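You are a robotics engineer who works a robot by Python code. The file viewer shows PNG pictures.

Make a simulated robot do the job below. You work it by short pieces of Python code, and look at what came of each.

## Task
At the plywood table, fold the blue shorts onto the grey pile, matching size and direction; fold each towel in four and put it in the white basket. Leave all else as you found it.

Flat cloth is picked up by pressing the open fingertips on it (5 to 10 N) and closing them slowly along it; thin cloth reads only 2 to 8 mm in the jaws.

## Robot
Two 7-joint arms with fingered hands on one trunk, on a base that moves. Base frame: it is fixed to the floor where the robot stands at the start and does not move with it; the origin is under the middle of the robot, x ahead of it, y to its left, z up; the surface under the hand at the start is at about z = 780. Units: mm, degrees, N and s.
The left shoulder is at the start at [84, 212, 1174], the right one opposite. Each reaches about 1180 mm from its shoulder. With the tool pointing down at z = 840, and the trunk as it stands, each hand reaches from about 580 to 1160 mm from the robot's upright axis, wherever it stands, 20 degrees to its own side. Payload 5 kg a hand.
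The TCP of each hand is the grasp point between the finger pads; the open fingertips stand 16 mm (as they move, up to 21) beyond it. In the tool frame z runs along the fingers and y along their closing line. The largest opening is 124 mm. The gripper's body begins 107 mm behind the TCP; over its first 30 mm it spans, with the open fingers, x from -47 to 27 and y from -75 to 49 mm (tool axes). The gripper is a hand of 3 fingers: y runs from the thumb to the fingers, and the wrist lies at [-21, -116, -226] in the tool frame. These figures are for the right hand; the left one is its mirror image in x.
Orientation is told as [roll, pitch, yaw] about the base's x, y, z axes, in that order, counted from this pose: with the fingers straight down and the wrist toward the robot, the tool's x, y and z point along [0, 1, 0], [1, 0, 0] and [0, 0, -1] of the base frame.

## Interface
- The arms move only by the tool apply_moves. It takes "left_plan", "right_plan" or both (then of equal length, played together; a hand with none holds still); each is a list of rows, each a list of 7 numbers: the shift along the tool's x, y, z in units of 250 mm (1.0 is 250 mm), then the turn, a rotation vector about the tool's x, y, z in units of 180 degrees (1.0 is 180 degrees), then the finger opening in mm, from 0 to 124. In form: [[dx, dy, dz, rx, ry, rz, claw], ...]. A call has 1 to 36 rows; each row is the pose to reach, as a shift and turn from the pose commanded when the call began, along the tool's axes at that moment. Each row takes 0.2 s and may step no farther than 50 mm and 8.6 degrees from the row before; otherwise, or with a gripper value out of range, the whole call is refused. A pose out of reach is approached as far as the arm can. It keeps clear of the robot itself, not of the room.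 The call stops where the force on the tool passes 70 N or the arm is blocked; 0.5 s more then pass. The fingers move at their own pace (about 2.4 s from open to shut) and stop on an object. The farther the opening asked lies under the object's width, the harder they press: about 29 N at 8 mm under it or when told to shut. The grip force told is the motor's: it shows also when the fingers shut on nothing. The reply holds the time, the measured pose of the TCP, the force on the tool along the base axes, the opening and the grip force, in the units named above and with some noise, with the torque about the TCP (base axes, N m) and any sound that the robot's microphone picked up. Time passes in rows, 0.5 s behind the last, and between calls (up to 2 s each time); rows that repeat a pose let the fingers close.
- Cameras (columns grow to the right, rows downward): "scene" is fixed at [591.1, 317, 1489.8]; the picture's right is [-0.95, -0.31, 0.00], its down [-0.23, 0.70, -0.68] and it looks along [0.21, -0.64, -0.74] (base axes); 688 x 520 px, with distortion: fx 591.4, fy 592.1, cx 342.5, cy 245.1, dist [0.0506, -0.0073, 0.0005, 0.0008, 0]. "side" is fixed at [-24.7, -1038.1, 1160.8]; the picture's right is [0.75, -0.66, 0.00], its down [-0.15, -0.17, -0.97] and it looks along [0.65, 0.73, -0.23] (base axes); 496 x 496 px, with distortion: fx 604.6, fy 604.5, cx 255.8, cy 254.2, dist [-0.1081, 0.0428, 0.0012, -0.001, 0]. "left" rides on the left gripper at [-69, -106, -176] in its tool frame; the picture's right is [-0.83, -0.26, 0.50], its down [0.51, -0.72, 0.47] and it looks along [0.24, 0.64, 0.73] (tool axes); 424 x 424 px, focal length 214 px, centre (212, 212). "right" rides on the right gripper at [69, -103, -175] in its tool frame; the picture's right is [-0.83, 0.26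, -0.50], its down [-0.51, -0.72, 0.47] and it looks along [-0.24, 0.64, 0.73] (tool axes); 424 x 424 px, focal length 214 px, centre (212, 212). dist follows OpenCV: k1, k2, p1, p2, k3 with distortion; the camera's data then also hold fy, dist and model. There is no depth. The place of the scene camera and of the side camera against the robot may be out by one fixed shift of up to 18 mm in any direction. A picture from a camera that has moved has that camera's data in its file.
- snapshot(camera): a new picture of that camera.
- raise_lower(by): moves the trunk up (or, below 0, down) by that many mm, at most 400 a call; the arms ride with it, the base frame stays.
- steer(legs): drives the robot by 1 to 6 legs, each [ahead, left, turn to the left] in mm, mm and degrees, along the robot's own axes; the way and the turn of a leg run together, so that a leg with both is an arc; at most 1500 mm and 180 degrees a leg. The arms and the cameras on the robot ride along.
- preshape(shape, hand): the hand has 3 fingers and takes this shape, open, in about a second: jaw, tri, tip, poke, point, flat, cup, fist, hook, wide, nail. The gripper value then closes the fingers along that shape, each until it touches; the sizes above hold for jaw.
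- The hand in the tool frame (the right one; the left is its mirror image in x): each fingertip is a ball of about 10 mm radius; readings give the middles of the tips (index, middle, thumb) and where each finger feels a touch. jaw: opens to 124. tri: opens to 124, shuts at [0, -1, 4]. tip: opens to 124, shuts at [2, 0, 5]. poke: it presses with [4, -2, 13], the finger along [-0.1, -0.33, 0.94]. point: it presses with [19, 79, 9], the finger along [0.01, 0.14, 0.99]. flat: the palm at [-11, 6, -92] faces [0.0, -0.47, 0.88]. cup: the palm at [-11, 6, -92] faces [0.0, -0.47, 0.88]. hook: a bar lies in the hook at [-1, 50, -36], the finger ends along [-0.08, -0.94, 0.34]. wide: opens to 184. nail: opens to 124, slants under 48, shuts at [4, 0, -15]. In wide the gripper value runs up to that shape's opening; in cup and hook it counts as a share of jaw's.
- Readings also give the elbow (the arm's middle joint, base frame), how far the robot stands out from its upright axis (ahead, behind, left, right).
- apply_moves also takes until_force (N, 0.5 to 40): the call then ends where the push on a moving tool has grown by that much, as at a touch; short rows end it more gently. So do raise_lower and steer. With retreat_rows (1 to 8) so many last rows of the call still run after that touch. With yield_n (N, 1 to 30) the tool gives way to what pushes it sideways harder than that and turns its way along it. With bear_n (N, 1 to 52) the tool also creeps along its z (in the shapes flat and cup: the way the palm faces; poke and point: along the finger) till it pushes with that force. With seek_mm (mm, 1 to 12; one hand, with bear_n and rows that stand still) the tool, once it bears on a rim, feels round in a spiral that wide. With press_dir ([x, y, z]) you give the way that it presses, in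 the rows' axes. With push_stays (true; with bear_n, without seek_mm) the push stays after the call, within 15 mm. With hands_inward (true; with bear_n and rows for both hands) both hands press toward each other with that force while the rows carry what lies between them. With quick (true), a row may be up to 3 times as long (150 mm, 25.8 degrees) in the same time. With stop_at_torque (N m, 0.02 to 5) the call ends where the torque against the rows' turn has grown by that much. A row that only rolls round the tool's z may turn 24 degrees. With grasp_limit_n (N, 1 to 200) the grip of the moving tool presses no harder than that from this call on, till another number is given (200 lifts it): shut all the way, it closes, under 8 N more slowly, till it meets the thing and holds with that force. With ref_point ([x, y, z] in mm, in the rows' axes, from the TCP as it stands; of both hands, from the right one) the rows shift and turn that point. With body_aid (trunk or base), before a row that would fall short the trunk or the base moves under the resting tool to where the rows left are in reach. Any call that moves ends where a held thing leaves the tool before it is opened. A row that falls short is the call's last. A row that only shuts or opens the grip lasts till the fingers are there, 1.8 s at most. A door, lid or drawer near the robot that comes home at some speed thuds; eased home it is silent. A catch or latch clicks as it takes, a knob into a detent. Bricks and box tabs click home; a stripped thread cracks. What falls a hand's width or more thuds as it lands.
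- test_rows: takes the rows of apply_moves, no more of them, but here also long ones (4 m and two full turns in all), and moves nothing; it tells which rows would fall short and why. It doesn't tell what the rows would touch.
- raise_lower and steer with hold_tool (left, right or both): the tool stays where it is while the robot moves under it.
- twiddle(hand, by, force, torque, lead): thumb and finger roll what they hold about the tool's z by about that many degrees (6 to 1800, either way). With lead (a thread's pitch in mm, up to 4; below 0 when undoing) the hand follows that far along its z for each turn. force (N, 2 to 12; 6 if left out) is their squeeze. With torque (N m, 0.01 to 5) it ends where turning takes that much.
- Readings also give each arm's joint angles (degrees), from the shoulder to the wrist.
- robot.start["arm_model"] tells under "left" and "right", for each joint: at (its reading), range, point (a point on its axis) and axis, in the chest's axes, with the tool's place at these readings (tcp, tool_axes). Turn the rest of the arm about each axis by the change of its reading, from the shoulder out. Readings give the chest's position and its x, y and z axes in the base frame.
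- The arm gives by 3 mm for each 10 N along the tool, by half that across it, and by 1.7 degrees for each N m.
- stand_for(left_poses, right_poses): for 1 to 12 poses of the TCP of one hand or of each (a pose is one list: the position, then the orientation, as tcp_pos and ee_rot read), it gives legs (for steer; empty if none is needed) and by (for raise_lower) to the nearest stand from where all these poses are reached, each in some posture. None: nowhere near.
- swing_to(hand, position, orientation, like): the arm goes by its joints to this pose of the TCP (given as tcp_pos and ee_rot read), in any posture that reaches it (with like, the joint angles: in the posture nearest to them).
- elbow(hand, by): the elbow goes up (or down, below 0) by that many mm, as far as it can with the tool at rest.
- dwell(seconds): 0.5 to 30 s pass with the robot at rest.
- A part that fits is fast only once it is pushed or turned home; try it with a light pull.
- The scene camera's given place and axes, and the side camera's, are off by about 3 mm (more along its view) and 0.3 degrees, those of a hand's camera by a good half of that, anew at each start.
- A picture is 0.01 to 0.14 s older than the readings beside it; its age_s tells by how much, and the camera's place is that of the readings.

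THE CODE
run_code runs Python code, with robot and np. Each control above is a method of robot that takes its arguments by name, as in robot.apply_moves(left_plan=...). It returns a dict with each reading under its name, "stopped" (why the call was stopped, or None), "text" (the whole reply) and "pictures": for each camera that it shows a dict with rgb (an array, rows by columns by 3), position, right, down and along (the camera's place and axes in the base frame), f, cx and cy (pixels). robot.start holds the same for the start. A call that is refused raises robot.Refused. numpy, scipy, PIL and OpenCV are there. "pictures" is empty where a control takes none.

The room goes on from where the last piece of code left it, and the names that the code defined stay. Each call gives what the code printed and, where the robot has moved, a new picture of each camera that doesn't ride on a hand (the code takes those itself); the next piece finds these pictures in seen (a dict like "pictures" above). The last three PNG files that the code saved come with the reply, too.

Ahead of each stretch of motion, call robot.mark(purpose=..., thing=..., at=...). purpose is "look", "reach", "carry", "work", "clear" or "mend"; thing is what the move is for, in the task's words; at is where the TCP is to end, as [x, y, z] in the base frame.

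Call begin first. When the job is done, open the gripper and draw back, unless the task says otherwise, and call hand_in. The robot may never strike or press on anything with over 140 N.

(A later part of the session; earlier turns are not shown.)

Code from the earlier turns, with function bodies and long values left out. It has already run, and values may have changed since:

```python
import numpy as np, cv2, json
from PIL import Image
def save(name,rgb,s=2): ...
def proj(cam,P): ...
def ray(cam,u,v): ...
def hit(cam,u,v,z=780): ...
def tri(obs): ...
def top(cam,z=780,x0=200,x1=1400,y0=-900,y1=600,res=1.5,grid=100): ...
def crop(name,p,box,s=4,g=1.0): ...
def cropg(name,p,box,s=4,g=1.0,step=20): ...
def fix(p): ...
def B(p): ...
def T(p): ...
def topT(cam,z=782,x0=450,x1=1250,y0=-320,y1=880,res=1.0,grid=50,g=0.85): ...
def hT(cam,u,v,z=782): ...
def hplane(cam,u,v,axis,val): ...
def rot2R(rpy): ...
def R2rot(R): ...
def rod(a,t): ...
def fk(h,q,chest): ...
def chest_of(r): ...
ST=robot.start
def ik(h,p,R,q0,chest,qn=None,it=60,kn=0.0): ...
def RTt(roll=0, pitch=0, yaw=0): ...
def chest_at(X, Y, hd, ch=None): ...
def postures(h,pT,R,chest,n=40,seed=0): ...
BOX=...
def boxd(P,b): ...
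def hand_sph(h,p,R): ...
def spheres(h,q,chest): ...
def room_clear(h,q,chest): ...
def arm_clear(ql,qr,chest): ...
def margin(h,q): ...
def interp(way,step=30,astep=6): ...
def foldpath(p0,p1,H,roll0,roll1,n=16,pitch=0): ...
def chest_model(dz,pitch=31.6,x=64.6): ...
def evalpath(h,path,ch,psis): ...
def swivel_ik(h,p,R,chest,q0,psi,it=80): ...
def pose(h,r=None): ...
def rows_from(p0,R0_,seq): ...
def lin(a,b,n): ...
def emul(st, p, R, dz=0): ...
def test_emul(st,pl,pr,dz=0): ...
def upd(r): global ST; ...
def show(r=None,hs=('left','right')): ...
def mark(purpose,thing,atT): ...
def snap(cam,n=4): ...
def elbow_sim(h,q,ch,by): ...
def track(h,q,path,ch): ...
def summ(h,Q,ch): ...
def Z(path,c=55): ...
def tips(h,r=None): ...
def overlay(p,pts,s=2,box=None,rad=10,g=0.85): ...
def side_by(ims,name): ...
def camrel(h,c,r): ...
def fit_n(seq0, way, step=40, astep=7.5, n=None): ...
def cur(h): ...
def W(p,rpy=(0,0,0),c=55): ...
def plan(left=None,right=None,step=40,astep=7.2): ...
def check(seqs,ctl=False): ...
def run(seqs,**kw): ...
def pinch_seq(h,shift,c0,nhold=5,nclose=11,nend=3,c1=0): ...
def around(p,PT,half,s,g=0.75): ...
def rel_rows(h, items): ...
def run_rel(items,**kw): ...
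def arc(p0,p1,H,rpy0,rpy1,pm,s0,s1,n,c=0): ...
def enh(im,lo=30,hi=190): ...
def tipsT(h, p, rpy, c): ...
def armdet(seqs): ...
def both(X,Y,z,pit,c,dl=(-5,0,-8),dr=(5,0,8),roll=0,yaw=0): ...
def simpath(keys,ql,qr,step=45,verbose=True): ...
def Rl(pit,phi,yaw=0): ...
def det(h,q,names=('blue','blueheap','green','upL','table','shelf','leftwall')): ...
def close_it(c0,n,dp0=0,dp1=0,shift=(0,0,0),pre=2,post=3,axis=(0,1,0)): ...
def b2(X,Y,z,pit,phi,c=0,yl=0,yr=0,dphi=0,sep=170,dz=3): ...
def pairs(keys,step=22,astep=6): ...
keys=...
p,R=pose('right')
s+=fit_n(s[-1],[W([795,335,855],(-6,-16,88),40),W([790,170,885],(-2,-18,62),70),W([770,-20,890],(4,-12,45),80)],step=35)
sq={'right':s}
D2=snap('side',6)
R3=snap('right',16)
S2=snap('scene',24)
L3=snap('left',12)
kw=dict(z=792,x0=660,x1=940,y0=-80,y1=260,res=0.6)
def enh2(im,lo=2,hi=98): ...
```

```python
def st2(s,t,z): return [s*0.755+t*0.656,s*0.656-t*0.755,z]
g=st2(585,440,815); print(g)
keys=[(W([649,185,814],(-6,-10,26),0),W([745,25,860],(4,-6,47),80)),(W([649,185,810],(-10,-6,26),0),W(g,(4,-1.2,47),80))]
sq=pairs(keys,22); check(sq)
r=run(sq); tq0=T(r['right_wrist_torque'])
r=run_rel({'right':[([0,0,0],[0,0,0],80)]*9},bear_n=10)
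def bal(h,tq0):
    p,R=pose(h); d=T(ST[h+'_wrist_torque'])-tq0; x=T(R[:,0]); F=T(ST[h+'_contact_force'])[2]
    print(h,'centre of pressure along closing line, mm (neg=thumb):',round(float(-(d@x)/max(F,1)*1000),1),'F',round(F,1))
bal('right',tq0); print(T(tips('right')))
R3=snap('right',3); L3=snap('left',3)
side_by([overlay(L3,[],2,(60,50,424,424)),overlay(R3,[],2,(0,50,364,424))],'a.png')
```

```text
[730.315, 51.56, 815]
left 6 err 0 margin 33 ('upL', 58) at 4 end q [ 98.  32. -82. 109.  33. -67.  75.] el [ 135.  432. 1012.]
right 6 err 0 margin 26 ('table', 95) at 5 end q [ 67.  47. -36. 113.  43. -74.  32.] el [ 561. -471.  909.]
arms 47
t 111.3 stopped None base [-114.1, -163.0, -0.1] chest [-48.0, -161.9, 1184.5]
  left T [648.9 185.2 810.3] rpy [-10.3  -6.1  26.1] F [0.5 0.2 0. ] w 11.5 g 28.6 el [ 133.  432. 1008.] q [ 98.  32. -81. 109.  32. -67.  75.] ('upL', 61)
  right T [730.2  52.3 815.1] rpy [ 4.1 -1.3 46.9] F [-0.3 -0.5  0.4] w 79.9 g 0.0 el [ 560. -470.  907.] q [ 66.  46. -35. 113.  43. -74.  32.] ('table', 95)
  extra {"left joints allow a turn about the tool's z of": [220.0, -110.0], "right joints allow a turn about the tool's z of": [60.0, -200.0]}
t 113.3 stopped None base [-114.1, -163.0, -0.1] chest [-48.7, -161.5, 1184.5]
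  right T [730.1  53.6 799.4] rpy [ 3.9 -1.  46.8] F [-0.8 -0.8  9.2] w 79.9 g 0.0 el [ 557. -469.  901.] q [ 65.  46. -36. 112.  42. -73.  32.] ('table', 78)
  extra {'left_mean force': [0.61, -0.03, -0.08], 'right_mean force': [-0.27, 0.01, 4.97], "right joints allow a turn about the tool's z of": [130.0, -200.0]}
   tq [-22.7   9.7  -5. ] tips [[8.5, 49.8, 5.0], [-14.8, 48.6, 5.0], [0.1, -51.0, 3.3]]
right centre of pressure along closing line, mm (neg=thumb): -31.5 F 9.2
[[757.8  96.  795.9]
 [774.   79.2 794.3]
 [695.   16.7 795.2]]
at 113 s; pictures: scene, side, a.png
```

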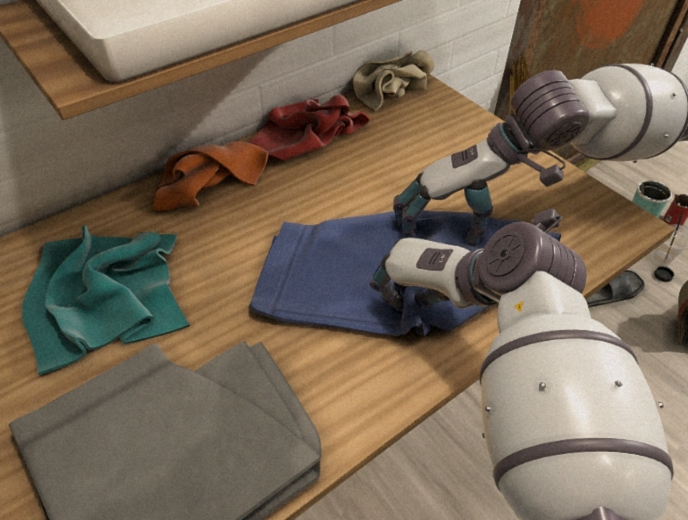

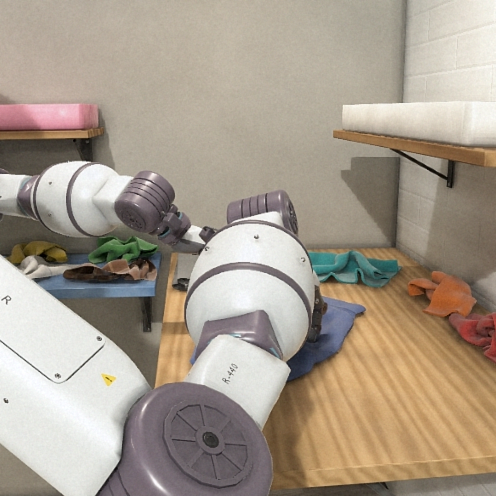

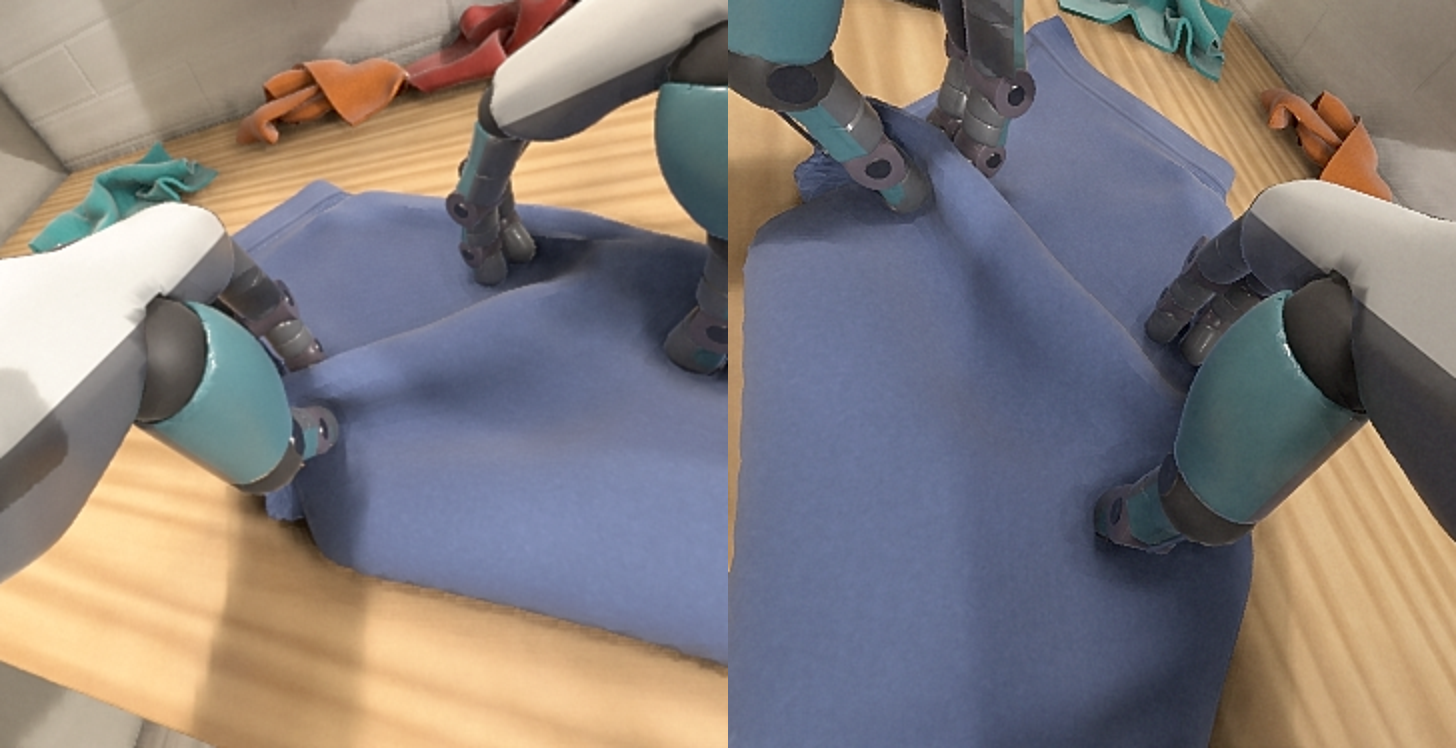

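```python
mark('work','blue shorts',[730,52,799])
ax=T(pose('right')[1][:,0]); ax[2]=0
r=run_rel({'right':close_it(80,17,0.4,-0.2,axis=ax,post=5)},bear_n=10)
R3=snap('right',3); L3=snap('left',3); S2=snap('scene',4)
side_by([overlay(L3,[],2,(60,50,424,424)),overlay(R3,[],2,(0,50,364,424))],'a.png')
```

```text
t 120.2 stopped None base [-114.1, -163.0, -0.1] chest [-48.7, -161.2, 1184.6]
  right T [729.5  55.  799.7] rpy [ 4.  -1.7 46.9] F [-1.2  3.5 10.5] w 0.7 g 29.0 el [ 555. -470.  900.] q [ 65.  46. -36. 112.  42. -73.  32.] ('table', 80)
  extra {'left_mean force': [-0.35, -0.94, -0.01], 'right_mean force': [1.04, 2.21, 10.38], "right joints allow a turn about the tool's z of": [130.0, -200.0]}
   tq [ 1.  -6.6 -2. ] tips [[7.5, 8.2, 5.4], [-15.3, 9.2, 4.0], [-0.6, -16.5, 4.1]]
at 120 s; pictures: scene, side, a.png
```

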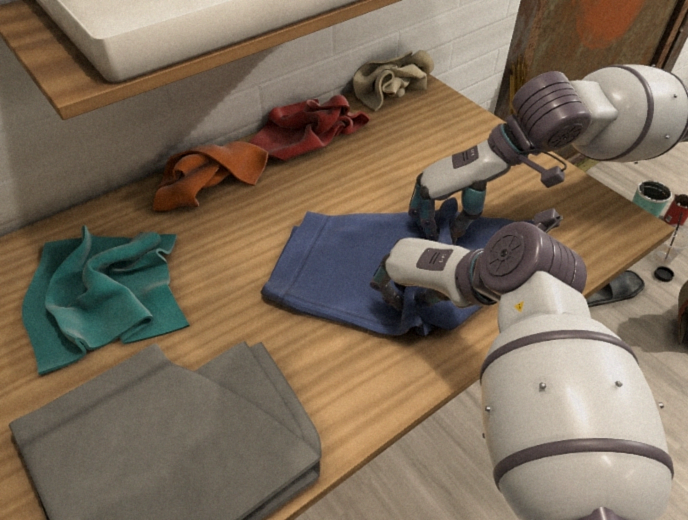

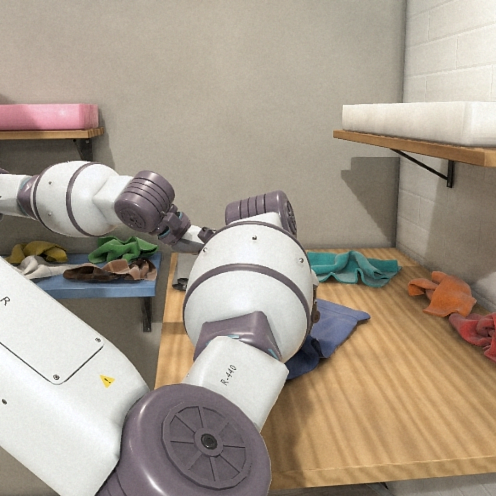

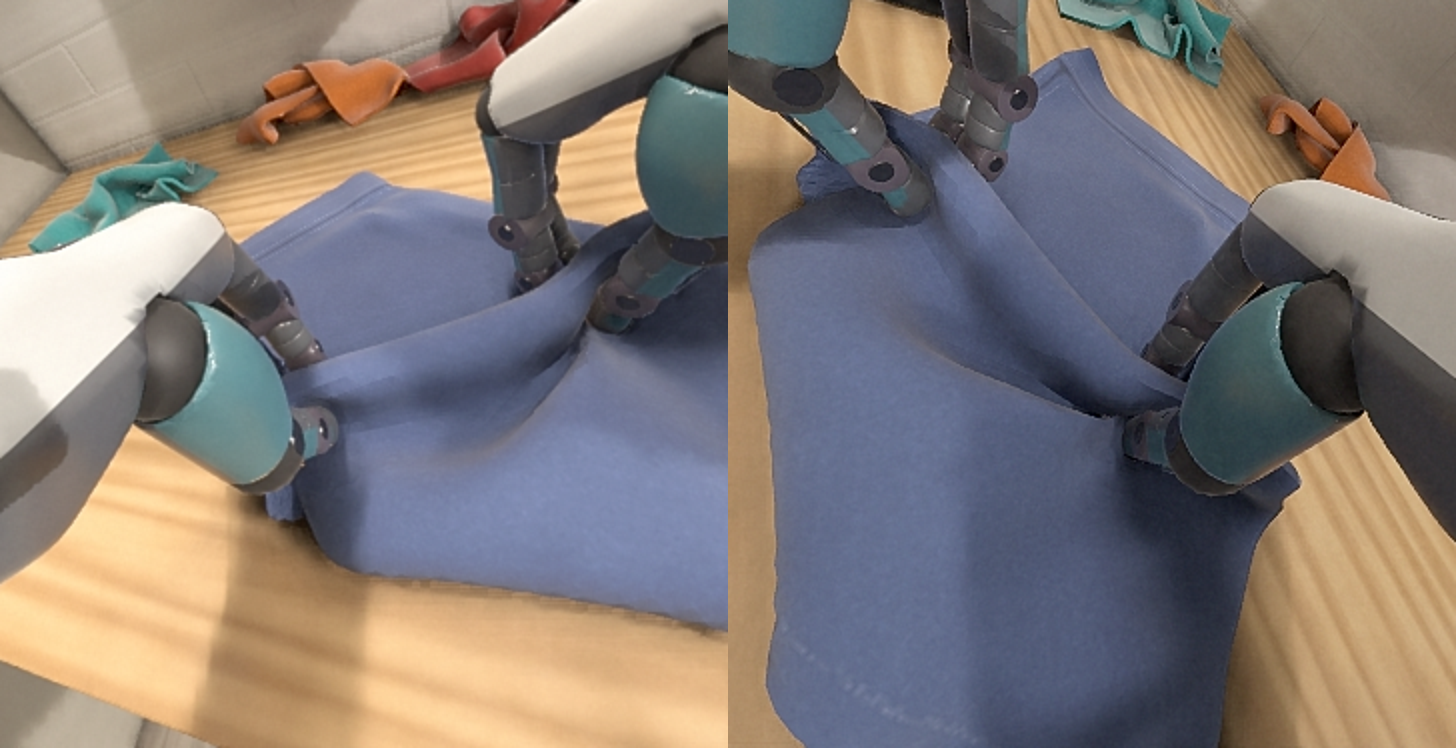

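```python
def gap(h,r=None):
    t=np.array((r or ST)[h+'_fingertips']); return np.round([t[0,1]-t[2,1],t[1,1]-t[2,1]],1)
print(gap('left'),gap('right'))
mark('carry','blue shorts',[556,650,828])
keys=[(W([650,186,840],(-8,-8,27),0),W([730,55,838],(4,-4,46),0)),(W([652,190,900],(-4,-12,28),0),W([732,58,903],(6,-10,44),0))]
sq=pairs(keys,14); check(sq); r=run(sq); print(gap('left'),gap('right'))
R3=snap('right',3); L3=snap('left',3); S2=snap('scene',4); D2=snap('side',4)
side_by([overlay(L3,[],2,(60,50,424,424)),overlay(R3,[],2,(0,50,364,424)),cropg(None,D2,(270,260,380,400),4,0.8,0)],'a.png')
```

```text
[22.3 21.8] [24.7 25.7]
left 8 err 0 margin 31 ('upL', 26) at 7 end q [104.  31. -80. 113.  31. -79.  76.] el [ 159.  435. 1052.]
right 8 err 0 margin 25 ('table', 93) at 0 end q [ 68.  48. -31. 119.  41. -75.  37.] el [ 566. -475.  921.]
arms 28
t 122.9 stopped None base [-114.1, -163.0, -0.1] chest [-47.5, -161.7, 1184.5]
  left T [652.7 189.8 899. ] rpy [ -3.8 -11.9  28.1] F [ 1.1 -1.4 -0.9] w 11.5 g 29.3 el [ 161.  435. 1054.] q [105.  31. -80. 113.  31. -79.  76.] ('upL', 23)
  right T [732.3  56.8 898. ] rpy [ 6.1 -9.7 43.9] F [-0.5  1.6 -1. ] w 0.4 g 29.2 el [ 565. -476.  918.] q [ 67.  48. -30. 119.  41. -75.  37.] ('table', 143)
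  extra {"left joints allow a turn about the tool's z of": [230.0, -100.0], "right joints allow a turn about the tool's z of": [60.0, -210.0]}
[21.8 21.3] [24.  25.9]
at 123 s; pictures: scene, side, a.png
```

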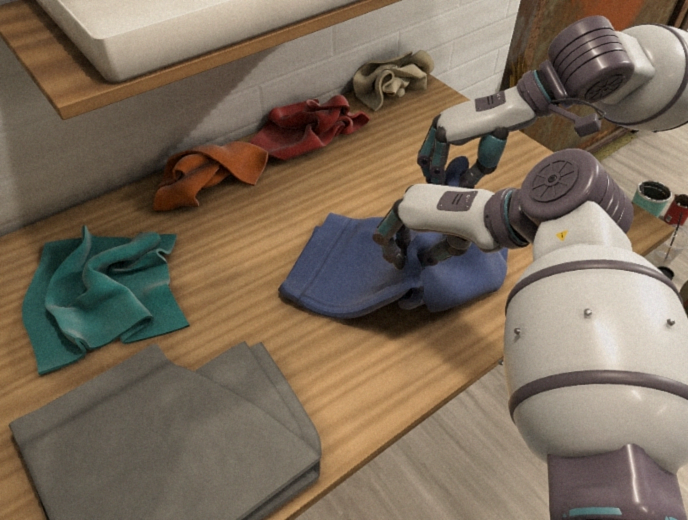

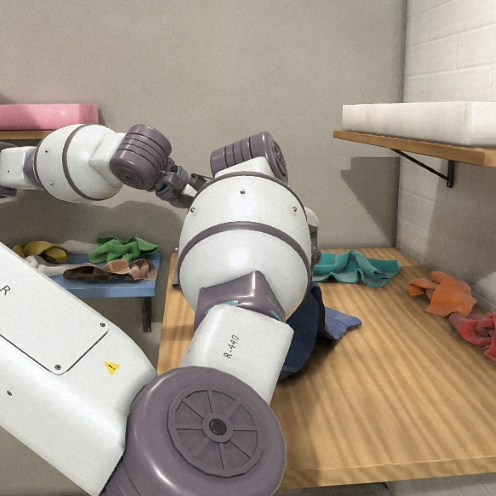

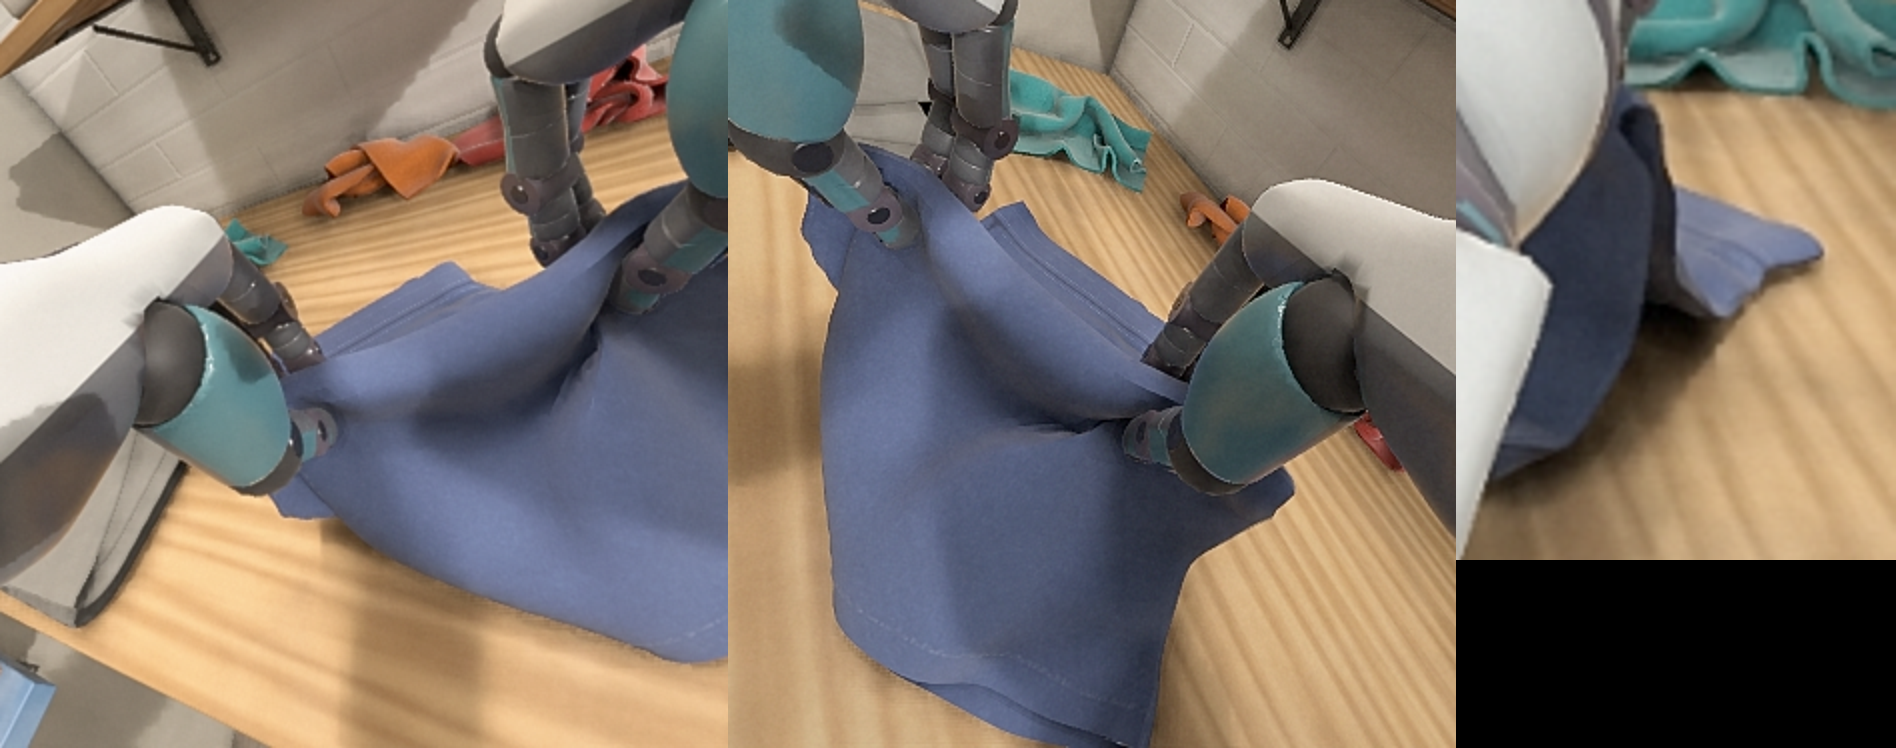

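```python
ch=chest_of(ST)
def b3(Xl,Yl,z,pit,phi,yaw=0,c=0,dy=6,dphi=4,sep=160,dz=0):
    a=np.radians(yaw)
    return ((B([Xl,Yl,z]),Rl(pit,phi-dphi,yaw-dy),c),(B([Xl+sep*np.sin(a),Yl-sep*np.cos(a),z+dz]),Rl(pit,phi+dphi,yaw+dy),c))
KC=[b3(675,200,1000,-20,8,26),b3(720,270,1085,-30,22,14),b3(775,450,1092,-35,33,4),b3(800,640,1092,-38,38)]
KL=[b3(790,640,1050,-37,38),b3(730,640,990,-35,37),b3(670,640,932,-30,34),b3(610,640,875,-24,28),b3(560,640,830,-18,20)]
KE=[b3(545,625,880,-18,22,c=30),b3(620,480,950,-20,22,c=50)]
for bl,br in [(-150,0),(-190,0),(-190,90)]:
    ql=elbow_sim('left',ST['left_joint angles'],ch,bl); qr=elbow_sim('right',ST['right_joint angles'],ch,br) if br else ST['right_joint angles']
    print(bl,br,ql.round(),T(fk('left',ql,ch)[2][3]),room_clear('left',ql,ch)); simpath([(cur('left'),cur('right'))]+KC+KL+KE,ql,qr,verbose=(bl==-190))
```

```text
-150 0 [ 83.  22. -54. 113.  19. -89.  55.] [156.1 359.9 904.2] ('blueheap', 88)
 L 0 margin 26 ('upL', -64) at 14 end q [105.  53. -75. 100.  52. -40.  14.] el [  -9.  494. 1094.]
 R 0 margin 13 ('table', 21) at 27 end q [ 67.   2. -37. 111. -18. -91.  65.] el [ 434. -148.  800.]
 arms 24 keys [0, 2, 4, 8, 12, 14, 16, 18, 20, 22, 24, 27]
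-190 0 [ 77.  18. -47. 113.  15. -91.  48.] [159.1 320.  862.9] ('blue', 97)
 L 0 margin 24 ('upL', -56) at 13 end q [ 96.  50. -61. 100.  51. -45.   8.] el [  -4.  483. 1046.]
 R 0 margin 13 ('table', 21) at 27 end q [ 67.   2. -37. 111. -18. -91.  65.] el [ 434. -148.  800.]
 arms 24 keys [0, 2, 4, 8, 12, 14, 16, 18, 20, 22, 24, 27]
    [653. 190. 899.] [159. 320. 863.] ('blue', 97) [ 565. -476.  918.] ('table', 143) [ 67.  48. -30. 119.  41. -75.  37.]
    [ 675.  200. 1000.] [197. 343. 918.] ('blueheap', 110) [ 573. -468.  925.] ('shelf', 120) [ 69.  47. -25. 125.  34. -78.  49.]
    [ 720.  270. 1085.] [199. 379. 975.] ('blueheap', 117) [ 581. -399.  907.] ('shelf', 102) [ 73.  39. -24. 124.  22. -76.  58.]
    [ 775.  450. 1092.] [ 161.  417. 1005.] ('upL', 37) [ 565. -236.  888.] ('table', 40) [ 79.  20. -32. 106.   1. -66.  66.]
    [ 800.  640. 1092.] [ 165.  436. 1064.] ('upL', -51) [528. -82. 934.] ('shelf', 68) [ 88.   2. -37.  78. -15. -53.  75.]
    [ 790.  640. 1050.] [ 152.  436. 1042.] ('upL', -54) [516. -90. 911.] ('table', 63) [ 85.   2. -37.  78. -17. -52.  77.]
    [730. 640. 990.] [  88.  451. 1008.] ('upL', -22) [480. -97. 867.] ('table', 28) [ 79.   1. -39.  83. -22. -56.  79.]
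    [670. 640. 932.] [  30.  464. 1004.] ('upL', 0) [443. -94. 837.] ('table', 28) [ 74.  -2. -41.  86. -25. -62.  80.]
    [610. 640. 875.] [ -18.  475. 1018.] ('upL', 13) [404. -81. 820.] ('table', 54) [ 70.  -6. -44.  86. -27. -71.  80.]
    [560. 640. 830.] [ -43.  480. 1028.] ('upL', 18) [372. -59. 818.] ('blueheap', 44) [ 69. -10. -45.  84. -27. -80.  78.]
    [545. 625. 880.] [ -67.  486. 1049.] ('upL', -18) [374. -60. 818.] ('table', 83) [ 69. -10. -45.  91. -26. -84.  76.]
    [620. 480. 950.] [  -4.  483. 1046.] ('upL', -31) [ 434. -148.  800.] ('table', 21) [ 67.   2. -37. 111. -18. -91.  65.]
-190 90 [ 77.  18. -47. 113.  15. -91.  48.] [159.1 320.  862.9] ('blue', 97)
 L 0 margin 24 ('upL', -56) at 13 end q [ 96.  50. -61. 100.  51. -45.   8.] el [  -4.  483. 1046.]
 R 0 margin 19 ('table', 9) at 26 end q [ 77.  13. -49. 111.  -8. -95.  80.] el [ 523. -186.  858.]
 arms 24 keys [0, 2, 4, 8, 12, 14, 16, 18, 20, 22, 24, 27]
    [653. 190. 899.] [159. 320. 863.] ('blue', 97) [ 598. -511. 1008.] ('shelf', 164) [ 81.  58. -50. 119.  45. -65.  48.]
    [ 675.  200. 1000.] [197. 343. 918.] ('blueheap', 110) [ 601. -517. 1022.] ('shelf', 120) [ 82.  59. -44. 125.  37. -69.  62.]
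    [ 720.  270. 1085.] [199. 379. 975.] ('blueheap', 117) [ 615. -462. 1000.] ('shelf', 102) [ 84.  51. -41. 124.  25. -69.  74.]
    [ 775.  450. 1092.] [ 161.  417. 1005.] ('upL', 37) [ 615. -285.  956.] ('shelf', 79) [ 88.  30. -46. 106.   4. -66.  81.]
    [ 800.  640. 1092.] [ 165.  436. 1064.] ('upL', -51) [ 575. -114.  980.] ('shelf', 68) [ 95.   9. -50.  78. -10. -55.  87.]
    [ 790.  640. 1050.] [ 152.  436. 1042.] ('upL', -54) [ 565. -119.  957.] ('shelf', 76) [ 92.   9. -51.  78. -13. -54.  89.]
    [730. 640. 990.] [  88.  451. 1008.] ('upL', -22) [ 540. -123.  915.] ('table', 67) [ 86.   8. -53.  83. -17. -59.  92.]
    [670. 640. 932.] [  30.  464. 1004.] ('upL', 0) [ 511. -117.  884.] ('table', 36) [ 82.   5. -55.  86. -18. -67.  93.]
    [610. 640. 875.] [ -18.  475. 1018.] ('upL', 13) [478. -98. 864.] ('table', 26) [ 79.   1. -57.  86. -18. -76.  92.]
    [560. 640. 830.] [ -43.  480. 1028.] ('upL', 18) [447. -71. 857.] ('table', 38) [ 78.  -3. -58.  84. -16. -85.  90.]
    [545. 625. 880.] [ -67.  486. 1049.] ('upL', -18) [455. -75. 861.] ('table', 36) [ 78.  -2. -57.  91. -15. -89.  88.]
    [620. 480. 950.] [  -4.  483. 1046.] ('upL', -31) [ 523. -186.  858.] ('table', 10) [ 77.  13. -49. 111.  -8. -95.  80.]
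at 123 s; pictures: none, as the robot has not moved
```

```python
KC=[b3(690,170,1000,-20,10,24),b3(735,200,1085,-30,24,12),b3(765,380,1092,-35,33,4),b3(800,640,1092,-40,42)]
KL=[b3(790,640,1050,-39,41),b3(730,640,990,-36,39),b3(670,640,932,-30,35),b3(610,640,875,-24,28),b3(560,640,830,-18,20)]
for b0,b1 in [(-240,0),(0,-170),(0,-230),(-120,-150)]:
    print('==',b0,b1)
    ql=elbow_sim('left',ST['left_joint angles'],ch,b0) if b0 else ST['left_joint angles']
    QL,QR=simpath([(cur('left'),cur('right'))]+KC[:3],ql,ST['right_joint angles'],verbose=False)
    ql=elbow_sim('left',QL[-1],ch,b1) if b1 else QL[-1]; print(T(fk('left',ql,ch)[2][3]),ql.round())
    simpath(KC[2:]+KL+KE,ql,QR[-1],verbose=(b1==-230))
```

```text
== -240 0
 L 0 margin 21 ('upL', 99) at 8 end q [ 89.  20. -39.  97.  14. -61.  10.] el [188. 371. 948.]
 R 0 margin 16 ('table', 30) at 8 end q [ 75.  26. -29. 115.   5. -68.  66.] el [ 565. -298.  877.]
 arms 25 keys [0, 2, 4, 8]
[187.9 370.9 948.3] [ 89.  20. -39.  97.  14. -61.  10.]
 L 0 margin 43 ('upL', -37) at 5 end q [ 89.  47. -51. 100.  50. -50.   3.] el [   3.  469. 1006.]
 R 0 margin 12 ('table', 24) at 9 end q [ 66.   1. -35. 111. -19. -90.  63.] el [ 421. -142.  795.]
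 arms 34 keys [0, 5, 7, 9, 11, 13, 15, 17, 20]
== 0 -170
 L 0 margin 31 ('upL', -25) at 8 end q [119.  36. -84.  97.  20. -51.  49.] el [ 139.  462. 1159.]
 R 0 margin 16 ('table', 30) at 8 end q [ 75.  26. -29. 115.   5. -68.  66.] el [ 565. -298.  877.]
 arms 25 keys [0, 2, 4, 8]
[171.  404.8 989.4] [ 94.  26. -48.  97.  16. -59.  19.]
 L 0 margin 44 ('upL', -50) at 6 end q [ 99.  51. -66. 100.  52. -43.  10.] el [  -7.  488. 1064.]
 R 0 margin 12 ('table', 24) at 9 end q [ 66.   1. -35. 111. -19. -90.  63.] el [ 421. -142.  795.]
 arms 34 keys [0, 5, 7, 9, 11, 13, 15, 17, 20]
== 0 -230
 L 0 margin 31 ('upL', -25) at 8 end q [119.  36. -84.  97.  20. -51.  49.] el [ 139.  462. 1159.]
 R 0 margin 16 ('table', 30) at 8 end q [ 75.  26. -29. 115.   5. -68.  66.] el [ 565. -298.  877.]
 arms 25 keys [0, 2, 4, 8]
[198.7 348.8 928.1] [ 86.  17. -34.  97.  13. -62.   5.]
 L 0 margin 40 ('upL', -29) at 5 end q [ 84.  44. -43. 100.  49. -54.  -1.] el [ 12. 455. 975.]
 R 0 margin 12 ('table', 24) at 9 end q [ 66.   1. -35. 111. -19. -90.  63.] el [ 421. -142.  795.]
 arms 34 keys [0, 5, 7, 9, 11, 13, 15, 17, 20]
    [ 765.  380. 1092.] [199. 349. 928.] ('shelf', 109) [ 565. -298.  877.] ('table', 30) [ 75.  26. -29. 115.   5. -68.  66.]
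    [ 800.  640. 1092.] [ 186.  404. 1007.] ('upL', -29) [524. -90. 921.] ('shelf', 68) [ 86.   3. -36.  78. -16. -47.  75.]
    [ 790.  640. 1050.] [171. 404. 988.] ('upL', -19) [510. -95. 900.] ('table', 52) [ 83.   2. -36.  79. -19. -47.  77.]
    [730. 640. 990.] [106. 419. 955.] ('upL', 0) [473. -99. 858.] ('table', 24) [ 77.   0. -38.  84. -23. -52.  79.]
    [670. 640. 932.] [ 46. 436. 950.] ('upL', 17) [433. -93. 831.] ('table', 32) [ 72.  -3. -40.  86. -26. -60.  79.]
    [610. 640. 875.] [ -5. 449. 958.] ('upL', 34) [394. -78. 816.] ('table', 63) [ 69.  -7. -42.  86. -28. -70.  79.]
    [560. 640. 830.] [-33. 455. 967.] ('blueheap', 19) [362. -57. 814.] ('blueheap', 44) [ 68. -11. -44.  84. -29. -80.  77.]
    [545. 625. 880.] [-55. 464. 984.] ('upL', -9) [363. -57. 814.] ('upL', 84) [ 68. -11. -43.  91. -28. -84.  74.]
    [620. 480. 950.] [ 12. 455. 975.] ('upL', -10) [ 421. -142.  795.] ('table', 32) [ 66.   1. -35. 111. -19. -90.  63.]
== -120 -150
 L 0 margin 26 ('upL', 16) at 8 end q [104.  32. -62.  97.  18. -56.  32.] el [ 152.  441. 1059.]
 R 0 margin 16 ('table', 30) at 8 end q [ 75.  26. -29. 115.   5. -68.  66.] el [ 565. -298.  877.]
 arms 25 keys [0, 2, 4, 8]
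[211.7 321.6 908.2] [ 83.  13. -29.  97.  11. -63.  -0.]
 L 0 margin 36 ('upL', -24) at 18 end q [ 80.  40. -35. 100.  47. -58.  -6.] el [ 25. 435. 941.]
 R 0 margin 12 ('table', 24) at 9 end q [ 66.   1. -35. 111. -19. -90.  63.] el [ 421. -142.  795.]
 arms 34 keys [0, 5, 7, 9, 11, 13, 15, 17, 20]
at 123 s; pictures: none, as the robot has not moved
```

```python
BOX['upL']=([-700,520,1114],[362,800,1192])
def b4(Xl,Yl,z,pit,phi,yaw=0,yh=0,c=0,sep=161,dphi=3,dy=3):
    a=np.radians(yaw)
    return ((B([Xl,Yl,z]),Rl(pit,phi,yh),c),(B([Xl+sep*np.sin(a),Yl-sep*np.cos(a),z]),Rl(pit,phi+dphi,yh+dy),c))
KC=[b3(685,190,1000,-20,10,24),b3(730,240,1085,-30,25,12),b4(770,430,1092,-36,38,4,4),b4(800,640,1092,-38,48,0,6)]
KL=[b4(790,640,1050,-37,47,0,6),b4(730,640,990,-34,44,0,6),b4(670,640,932,-28,38,0,6),b4(610,640,875,-22,30,0,4),b4(560,640,830,-16,22,0,2,dphi=5,dy=6)]
KE=[b4(550,620,875,-16,30,0,6,c=30),b4(640,450,930,-20,30,0,10,c=50,sep=200)]
for b0 in (-215,-260):
    ql=elbow_sim('left',ST['left_joint angles'],ch,b0); print(b0,ql.round(),T(fk('left',ql,ch)[2][3]))
    qr=elbow_sim('right',ST['right_joint angles'],ch,110)
    simpath([(cur('left'),cur('right'))]+KC+KL+KE,ql,qr)
```

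```text
-215 [ 73.  14. -42. 113.  11. -92.  43.] [162.3 290.6 839.4]
 L 0 margin 22 ('upL', 12) at 24 end q [ 87.  38. -55. 105.  14. -70.  26.] el [ 68. 438. 966.]
 R 0 margin 18 ('table', -1) at 26 end q [ 72.  29. -47. 120.   3. -79.  85.] el [ 553. -320.  861.]
 arms 5 keys [0, 2, 4, 8, 12, 14, 16, 18, 20, 22, 24, 28]
    [653. 190. 899.] [162. 290. 839.] ('blue', 115) [ 604. -516. 1029.] ('shelf', 164) [ 85.  59. -56. 119.  45. -63.  50.]
    [ 685.  190. 1000.] [212. 313. 899.] ('blue', 122) [ 599. -540. 1049.] ('shelf', 114) [ 85.  63. -49. 125.  38. -65.  67.]
    [ 730.  240. 1085.] [224. 347. 955.] ('blueheap', 126) [ 607. -512. 1032.] ('shelf', 97) [ 85.  58. -44. 126.  26. -64.  80.]
    [ 770.  430. 1092.] [189. 388. 978.] ('shelf', 99) [ 621. -318.  964.] ('shelf', 85) [ 88.  34. -49. 109.   2. -65.  88.]
    [ 800.  640. 1092.] [ 206.  397. 1022.] ('upL', 34) [ 588. -146.  975.] ('shelf', 62) [ 94.  13. -51.  79.  -7. -42.  93.]
    [ 790.  640. 1050.] [ 190.  398. 1001.] ('upL', 34) [ 578. -149.  953.] ('shelf', 71) [ 91.  13. -52.  79. -10. -43.  94.]
    [730. 640. 990.] [124. 419. 970.] ('upL', 31) [ 552. -149.  913.] ('table', 65) [ 86.  11. -53.  84. -14. -51.  95.]
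    [670. 640. 932.] [ 60. 440. 966.] ('upL', 24) [ 526. -135.  889.] ('table', 41) [ 83.   8. -55.  87. -13. -62.  94.]
    [610. 640. 875.] [ -2. 460. 981.] ('upL', 28) [ 491. -105.  872.] ('table', 28) [ 80.   3. -58.  87. -14. -75.  94.]
    [560. 640. 830.] [ -41.  472. 1003.] ('blueheap', 19) [466. -87. 861.] ('table', 29) [ 79.  -0. -59.  86. -11. -82.  92.]
    [550. 620. 875.] [ -47.  471. 1002.] ('upL', 12) [ 478. -113.  854.] ('table', 17) [ 77.   3. -57.  95. -10. -81.  92.]
    [640. 450. 930.] [ 68. 438. 966.] ('blueheap', 77) [ 553. -320.  861.] ('table', 21) [ 72.  29. -47. 120.   3. -79.  85.]
-260 [ 65.   4. -32. 113.   3. -94.  30.] [175.1 204.4 793.3]
 L 0 margin 21 ('upL', 12) at 24 end q [ 78.  31. -42. 105.  10. -72.  15.] el [ 81. 397. 905.]
 R 0 margin 18 ('table', -1) at 26 end q [ 72.  29. -47. 120.   3. -79.  85.] el [ 553. -320.  861.]
 arms 5 keys [0, 2, 4, 8, 12, 14, 16, 18, 20, 22, 24, 28]
    [653. 190. 899.] [175. 204. 793.] ('table', 166) [ 604. -516. 1029.] ('shelf', 164) [ 85.  59. -56. 119.  45. -63.  50.]
    [ 685.  190. 1000.] [227. 236. 848.] ('blue', 169) [ 599. -540. 1049.] ('shelf', 114) [ 85.  63. -49. 125.  38. -65.  67.]
    [ 730.  240. 1085.] [243. 283. 901.] ('shelf', 136) [ 607. -512. 1032.] ('shelf', 97) [ 85.  58. -44. 126.  26. -64.  80.]
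    [ 770.  430. 1092.] [210. 339. 928.] ('shelf', 99) [ 621. -318.  964.] ('shelf', 85) [ 88.  34. -49. 109.   2. -65.  88.]
    [ 800.  640. 1092.] [225. 366. 986.] ('upL', 53) [ 588. -146.  975.] ('shelf', 62) [ 94.  13. -51.  79.  -7. -42.  93.]
    [ 790.  640. 1050.] [209. 366. 965.] ('upL', 56) [ 578. -149.  953.] ('shelf', 71) [ 91.  13. -52.  79. -10. -43.  94.]
    [730. 640. 990.] [143. 384. 927.] ('upL', 53) [ 552. -149.  913.] ('table', 65) [ 86.  11. -53.  84. -14. -51.  95.]
    [670. 640. 932.] [ 78. 407. 917.] ('upL', 41) [ 526. -135.  889.] ('table', 41) [ 83.   8. -55.  87. -13. -62.  94.]
    [610. 640. 875.] [ 12. 429. 927.] ('upL', 45) [ 491. -105.  872.] ('table', 28) [ 80.   3. -58.  87. -14. -75.  94.]
    [560. 640. 830.] [-29. 444. 945.] ('blueheap', 19) [466. -87. 861.] ('table', 29) [ 79.  -0. -59.  86. -11. -82.  92.]
    [550. 620. 875.] [-34. 443. 942.] ('upL', 12) [ 478. -113.  854.] ('table', 17) [ 77.   3. -57.  95. -10. -81.  92.]
    [640. 450. 930.] [ 81. 397. 905.] ('blueheap', 56) [ 553. -320.  861.] ('table', 21) [ 72.  29. -47. 120.   3. -79.  85.]
at 123 s; pictures: none, as the robot has not moved
```

```python
r=upd(robot.elbow(hand='left',by=-240)); show()
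sq=pairs(KC[:3]+[b4(790,635,1092,-38,47,0,6)],28); check(sq)
assert len(sq['left'])<=36
r=run(sq); print(gap('left'),gap('right'))
R3=snap('right',3); L3=snap('left',3); S2=snap('scene',4); D2=snap('side',6)
side_by([overlay(L3,[],2),overlay(R3,[],2)],'a.png'); cropg('b.png',D2,(170,110,370,310),4,0.8,20)
```

```text
t 125.4 stopped None base [-114.1, -163.0, -0.1] chest [-47.7, -162.0, 1184.4]
  left T [652.8 189.  898.9] rpy [ -4.2 -11.7  28. ] F [ 1.4 -2.5 -0.9] w 11.5 g 29.2 el [167. 253. 816.] q [ 69.  10. -37. 113.   8. -93.  37.] ('blue', 146)
  right T [732.8  56.7 897.5] rpy [ 6.1 -9.7 43.9] F [-1.7  2.4 -1.1] w 0.4 g 29.7 el [ 565. -476.  918.] q [ 67.  48. -30. 119.  41. -75.  37.] ('table', 142)
left 23 err 0 margin 22 ('upL', 34) at 22 end q [ 96.  21. -41.  69.  -6. -43.  15.] el [ 203.  389. 1000.]
right 23 err 0 margin 18 ('table', 22) at 14 end q [ 85.   5. -34.  81.  -8. -43.  73.] el [ 528. -107.  912.]
arms 6
t 130.6 stopped None base [-114.1, -162.9, -0.1] chest [-47.3, -161.1, 1185.5]
  left T [ 790.6  631.1 1094.7] rpy [ 47.1 -37.7   5.6] F [ -0.9 -11.   -1.2] w 11.1 g 29.4 el [ 200.  393. 1006.] q [ 96.  22. -42.  70.  -6. -44.  16.] ('upL', 32)
  right T [ 789.6  477.5 1089.7] rpy [ 49.5 -37.8   9.2] F [ 1.8 12.  -2.5] w 0.0 g 28.8 el [ 540. -114.  923.] q [ 86.   6. -38.  80.  -8. -44.  76.] ('shelf', 72)
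  extra {"left joints allow a turn about the tool's z of": [110.0, -40.0], "right joints allow a turn about the tool's z of": [160.0, -340.0]}
[20.9 23.3] [22.7 22.1]
at 132 s; pictures: scene, side, a.png, b.png
```

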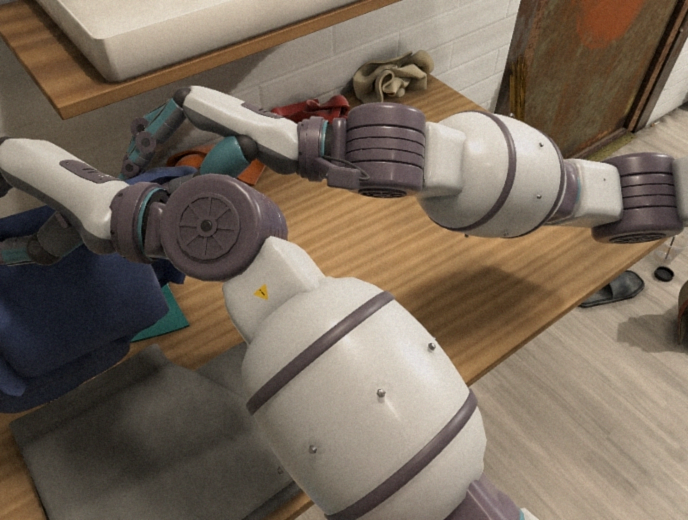

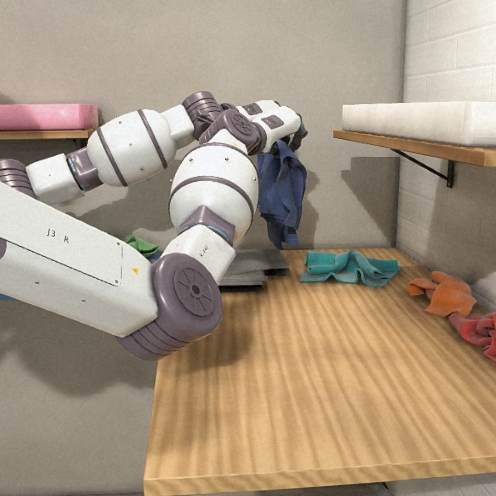

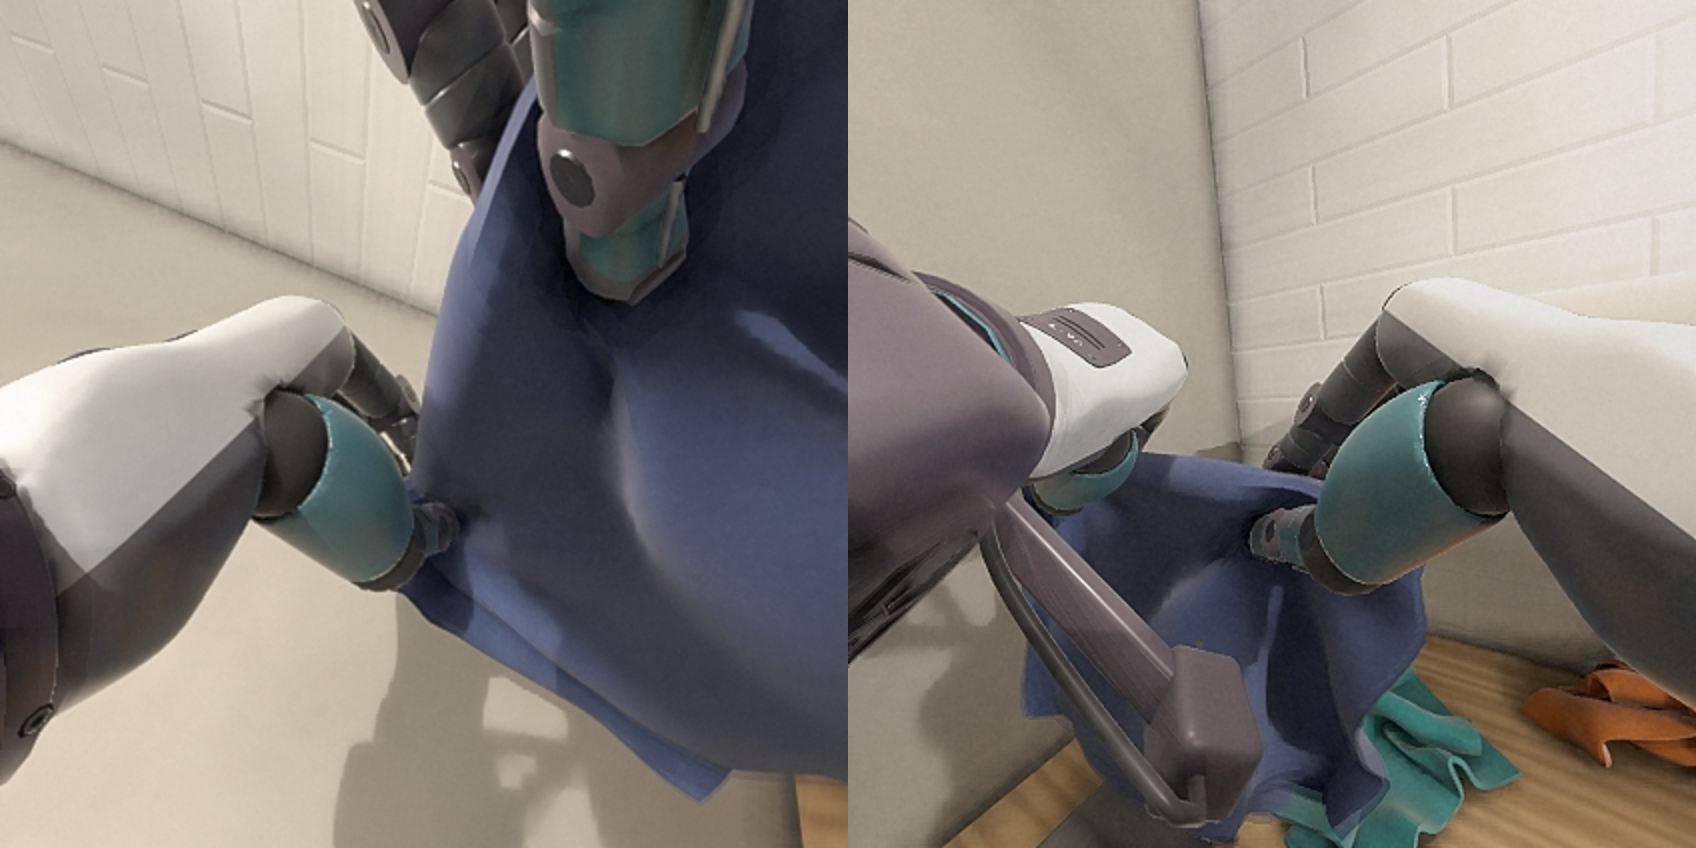

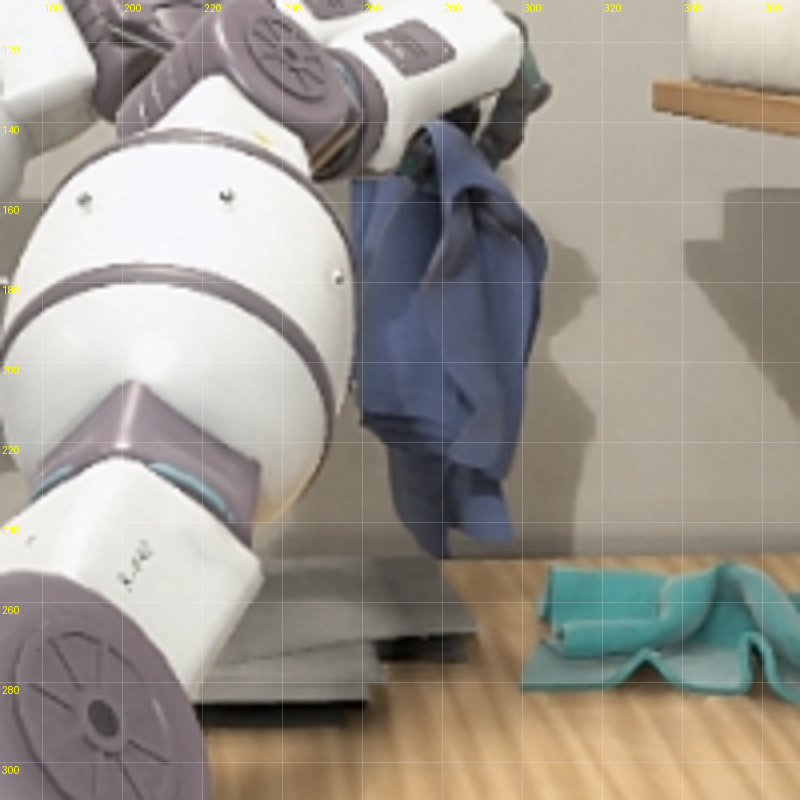

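```python
print(hplane(D2,280,249,1,600),hplane(D2,295,245,1,520),hplane(D2,297,228,1,420))
KL=[b4(797,636,1062,-37,45,0,6,sep=150,dy=8),b4(780,637,1035,-36,44,0,6,sep=150,dy=8),b4(730,638,990,-34,41,0,6,sep=150,dy=8),b4(670,638,934,-28,35,0,5,sep=151,dy=8),b4(612,638,880,-22,27,0,3,sep=152,dy=8),b4(566,638,836,-16,18,0,0,sep=152,dphi=5,dy=10)]
sq=pairs(KL,18); check(sq); armdet(sq)
```

```text
[804.  600.  829.6] [827.8 520.  857.1] [813.4 420.  918.2]
left 22 err 0 margin 44 ('upL', 18) at 10 end q [ 84.  51. -52.  83.  59. -39. -12.] el [-32. 468. 996.]
right 22 err 0 margin 15 ('table', 18) at 12 end q [ 72.  -8. -47.  84. -20. -80.  77.] el [403. -61. 834.]
arms 6
[(6, 15, 17), (10, 15, 17), (10, 15, 17), (11, 15, 17), (12, 15, 17), (13, 15, 17), (14, 15, 17), (15, 15, 17), (17, 15, 17), (19, 15, 17), (21, 10, 15), (21, 10, 15), (22, 10, 15), (22, 10, 15), (23, 10, 15), (24, 10, 15), (24, 10, 15), (25, 10, 15), (24, 15, 15), (21, 15, 15), (19, 15, 15), (17, 15, 15)]
at 132 s; pictures: none, as the robot has not moved
```

```python
r=run(sq); print(gap('left'),gap('right'))
R3=snap('right',3); L3=snap('left',3); S2=snap('scene',6); D2=snap('side',6)
side_by([overlay(L3,[],2),overlay(R3,[],2)],'a.png')
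side_by([topT(S2,z=815,x0=480,x1=900,y0=330,y1=780,res=0.6),cropg(None,D2,(160,200,330,310),5,0.8,20)],'b.png')
```

```text
t 137.7 stopped None base [-114.1, -163.0, -0.1] chest [-48.7, -162.0, 1184.7]
  left T [567.  640.1 838.2] rpy [ 18.7 -16.5   0.1] F [ 1.3 -3.7  2.9] w 11.1 g 28.7 el [-32. 467. 993.] q [ 84.  50. -51.  83.  58. -39. -11.] ('upL', 27)
  right T [567.8 483.6 840.6] rpy [ 23.7 -16.6   9.9] F [1.9 4.8 2.4] w 0.0 g 28.8 el [467. -76. 872.] q [ 80.  -2. -58.  84. -10. -83.  88.] ('table', 38)
  extra {"left joints allow a turn about the tool's z of": [160.0, -40.0], "right joints allow a turn about the tool's z of": [110.0, -90.0]}
[22.3 22.4] [23.  23.8]
at 139 s; pictures: scene, side, a.png, b.png
```

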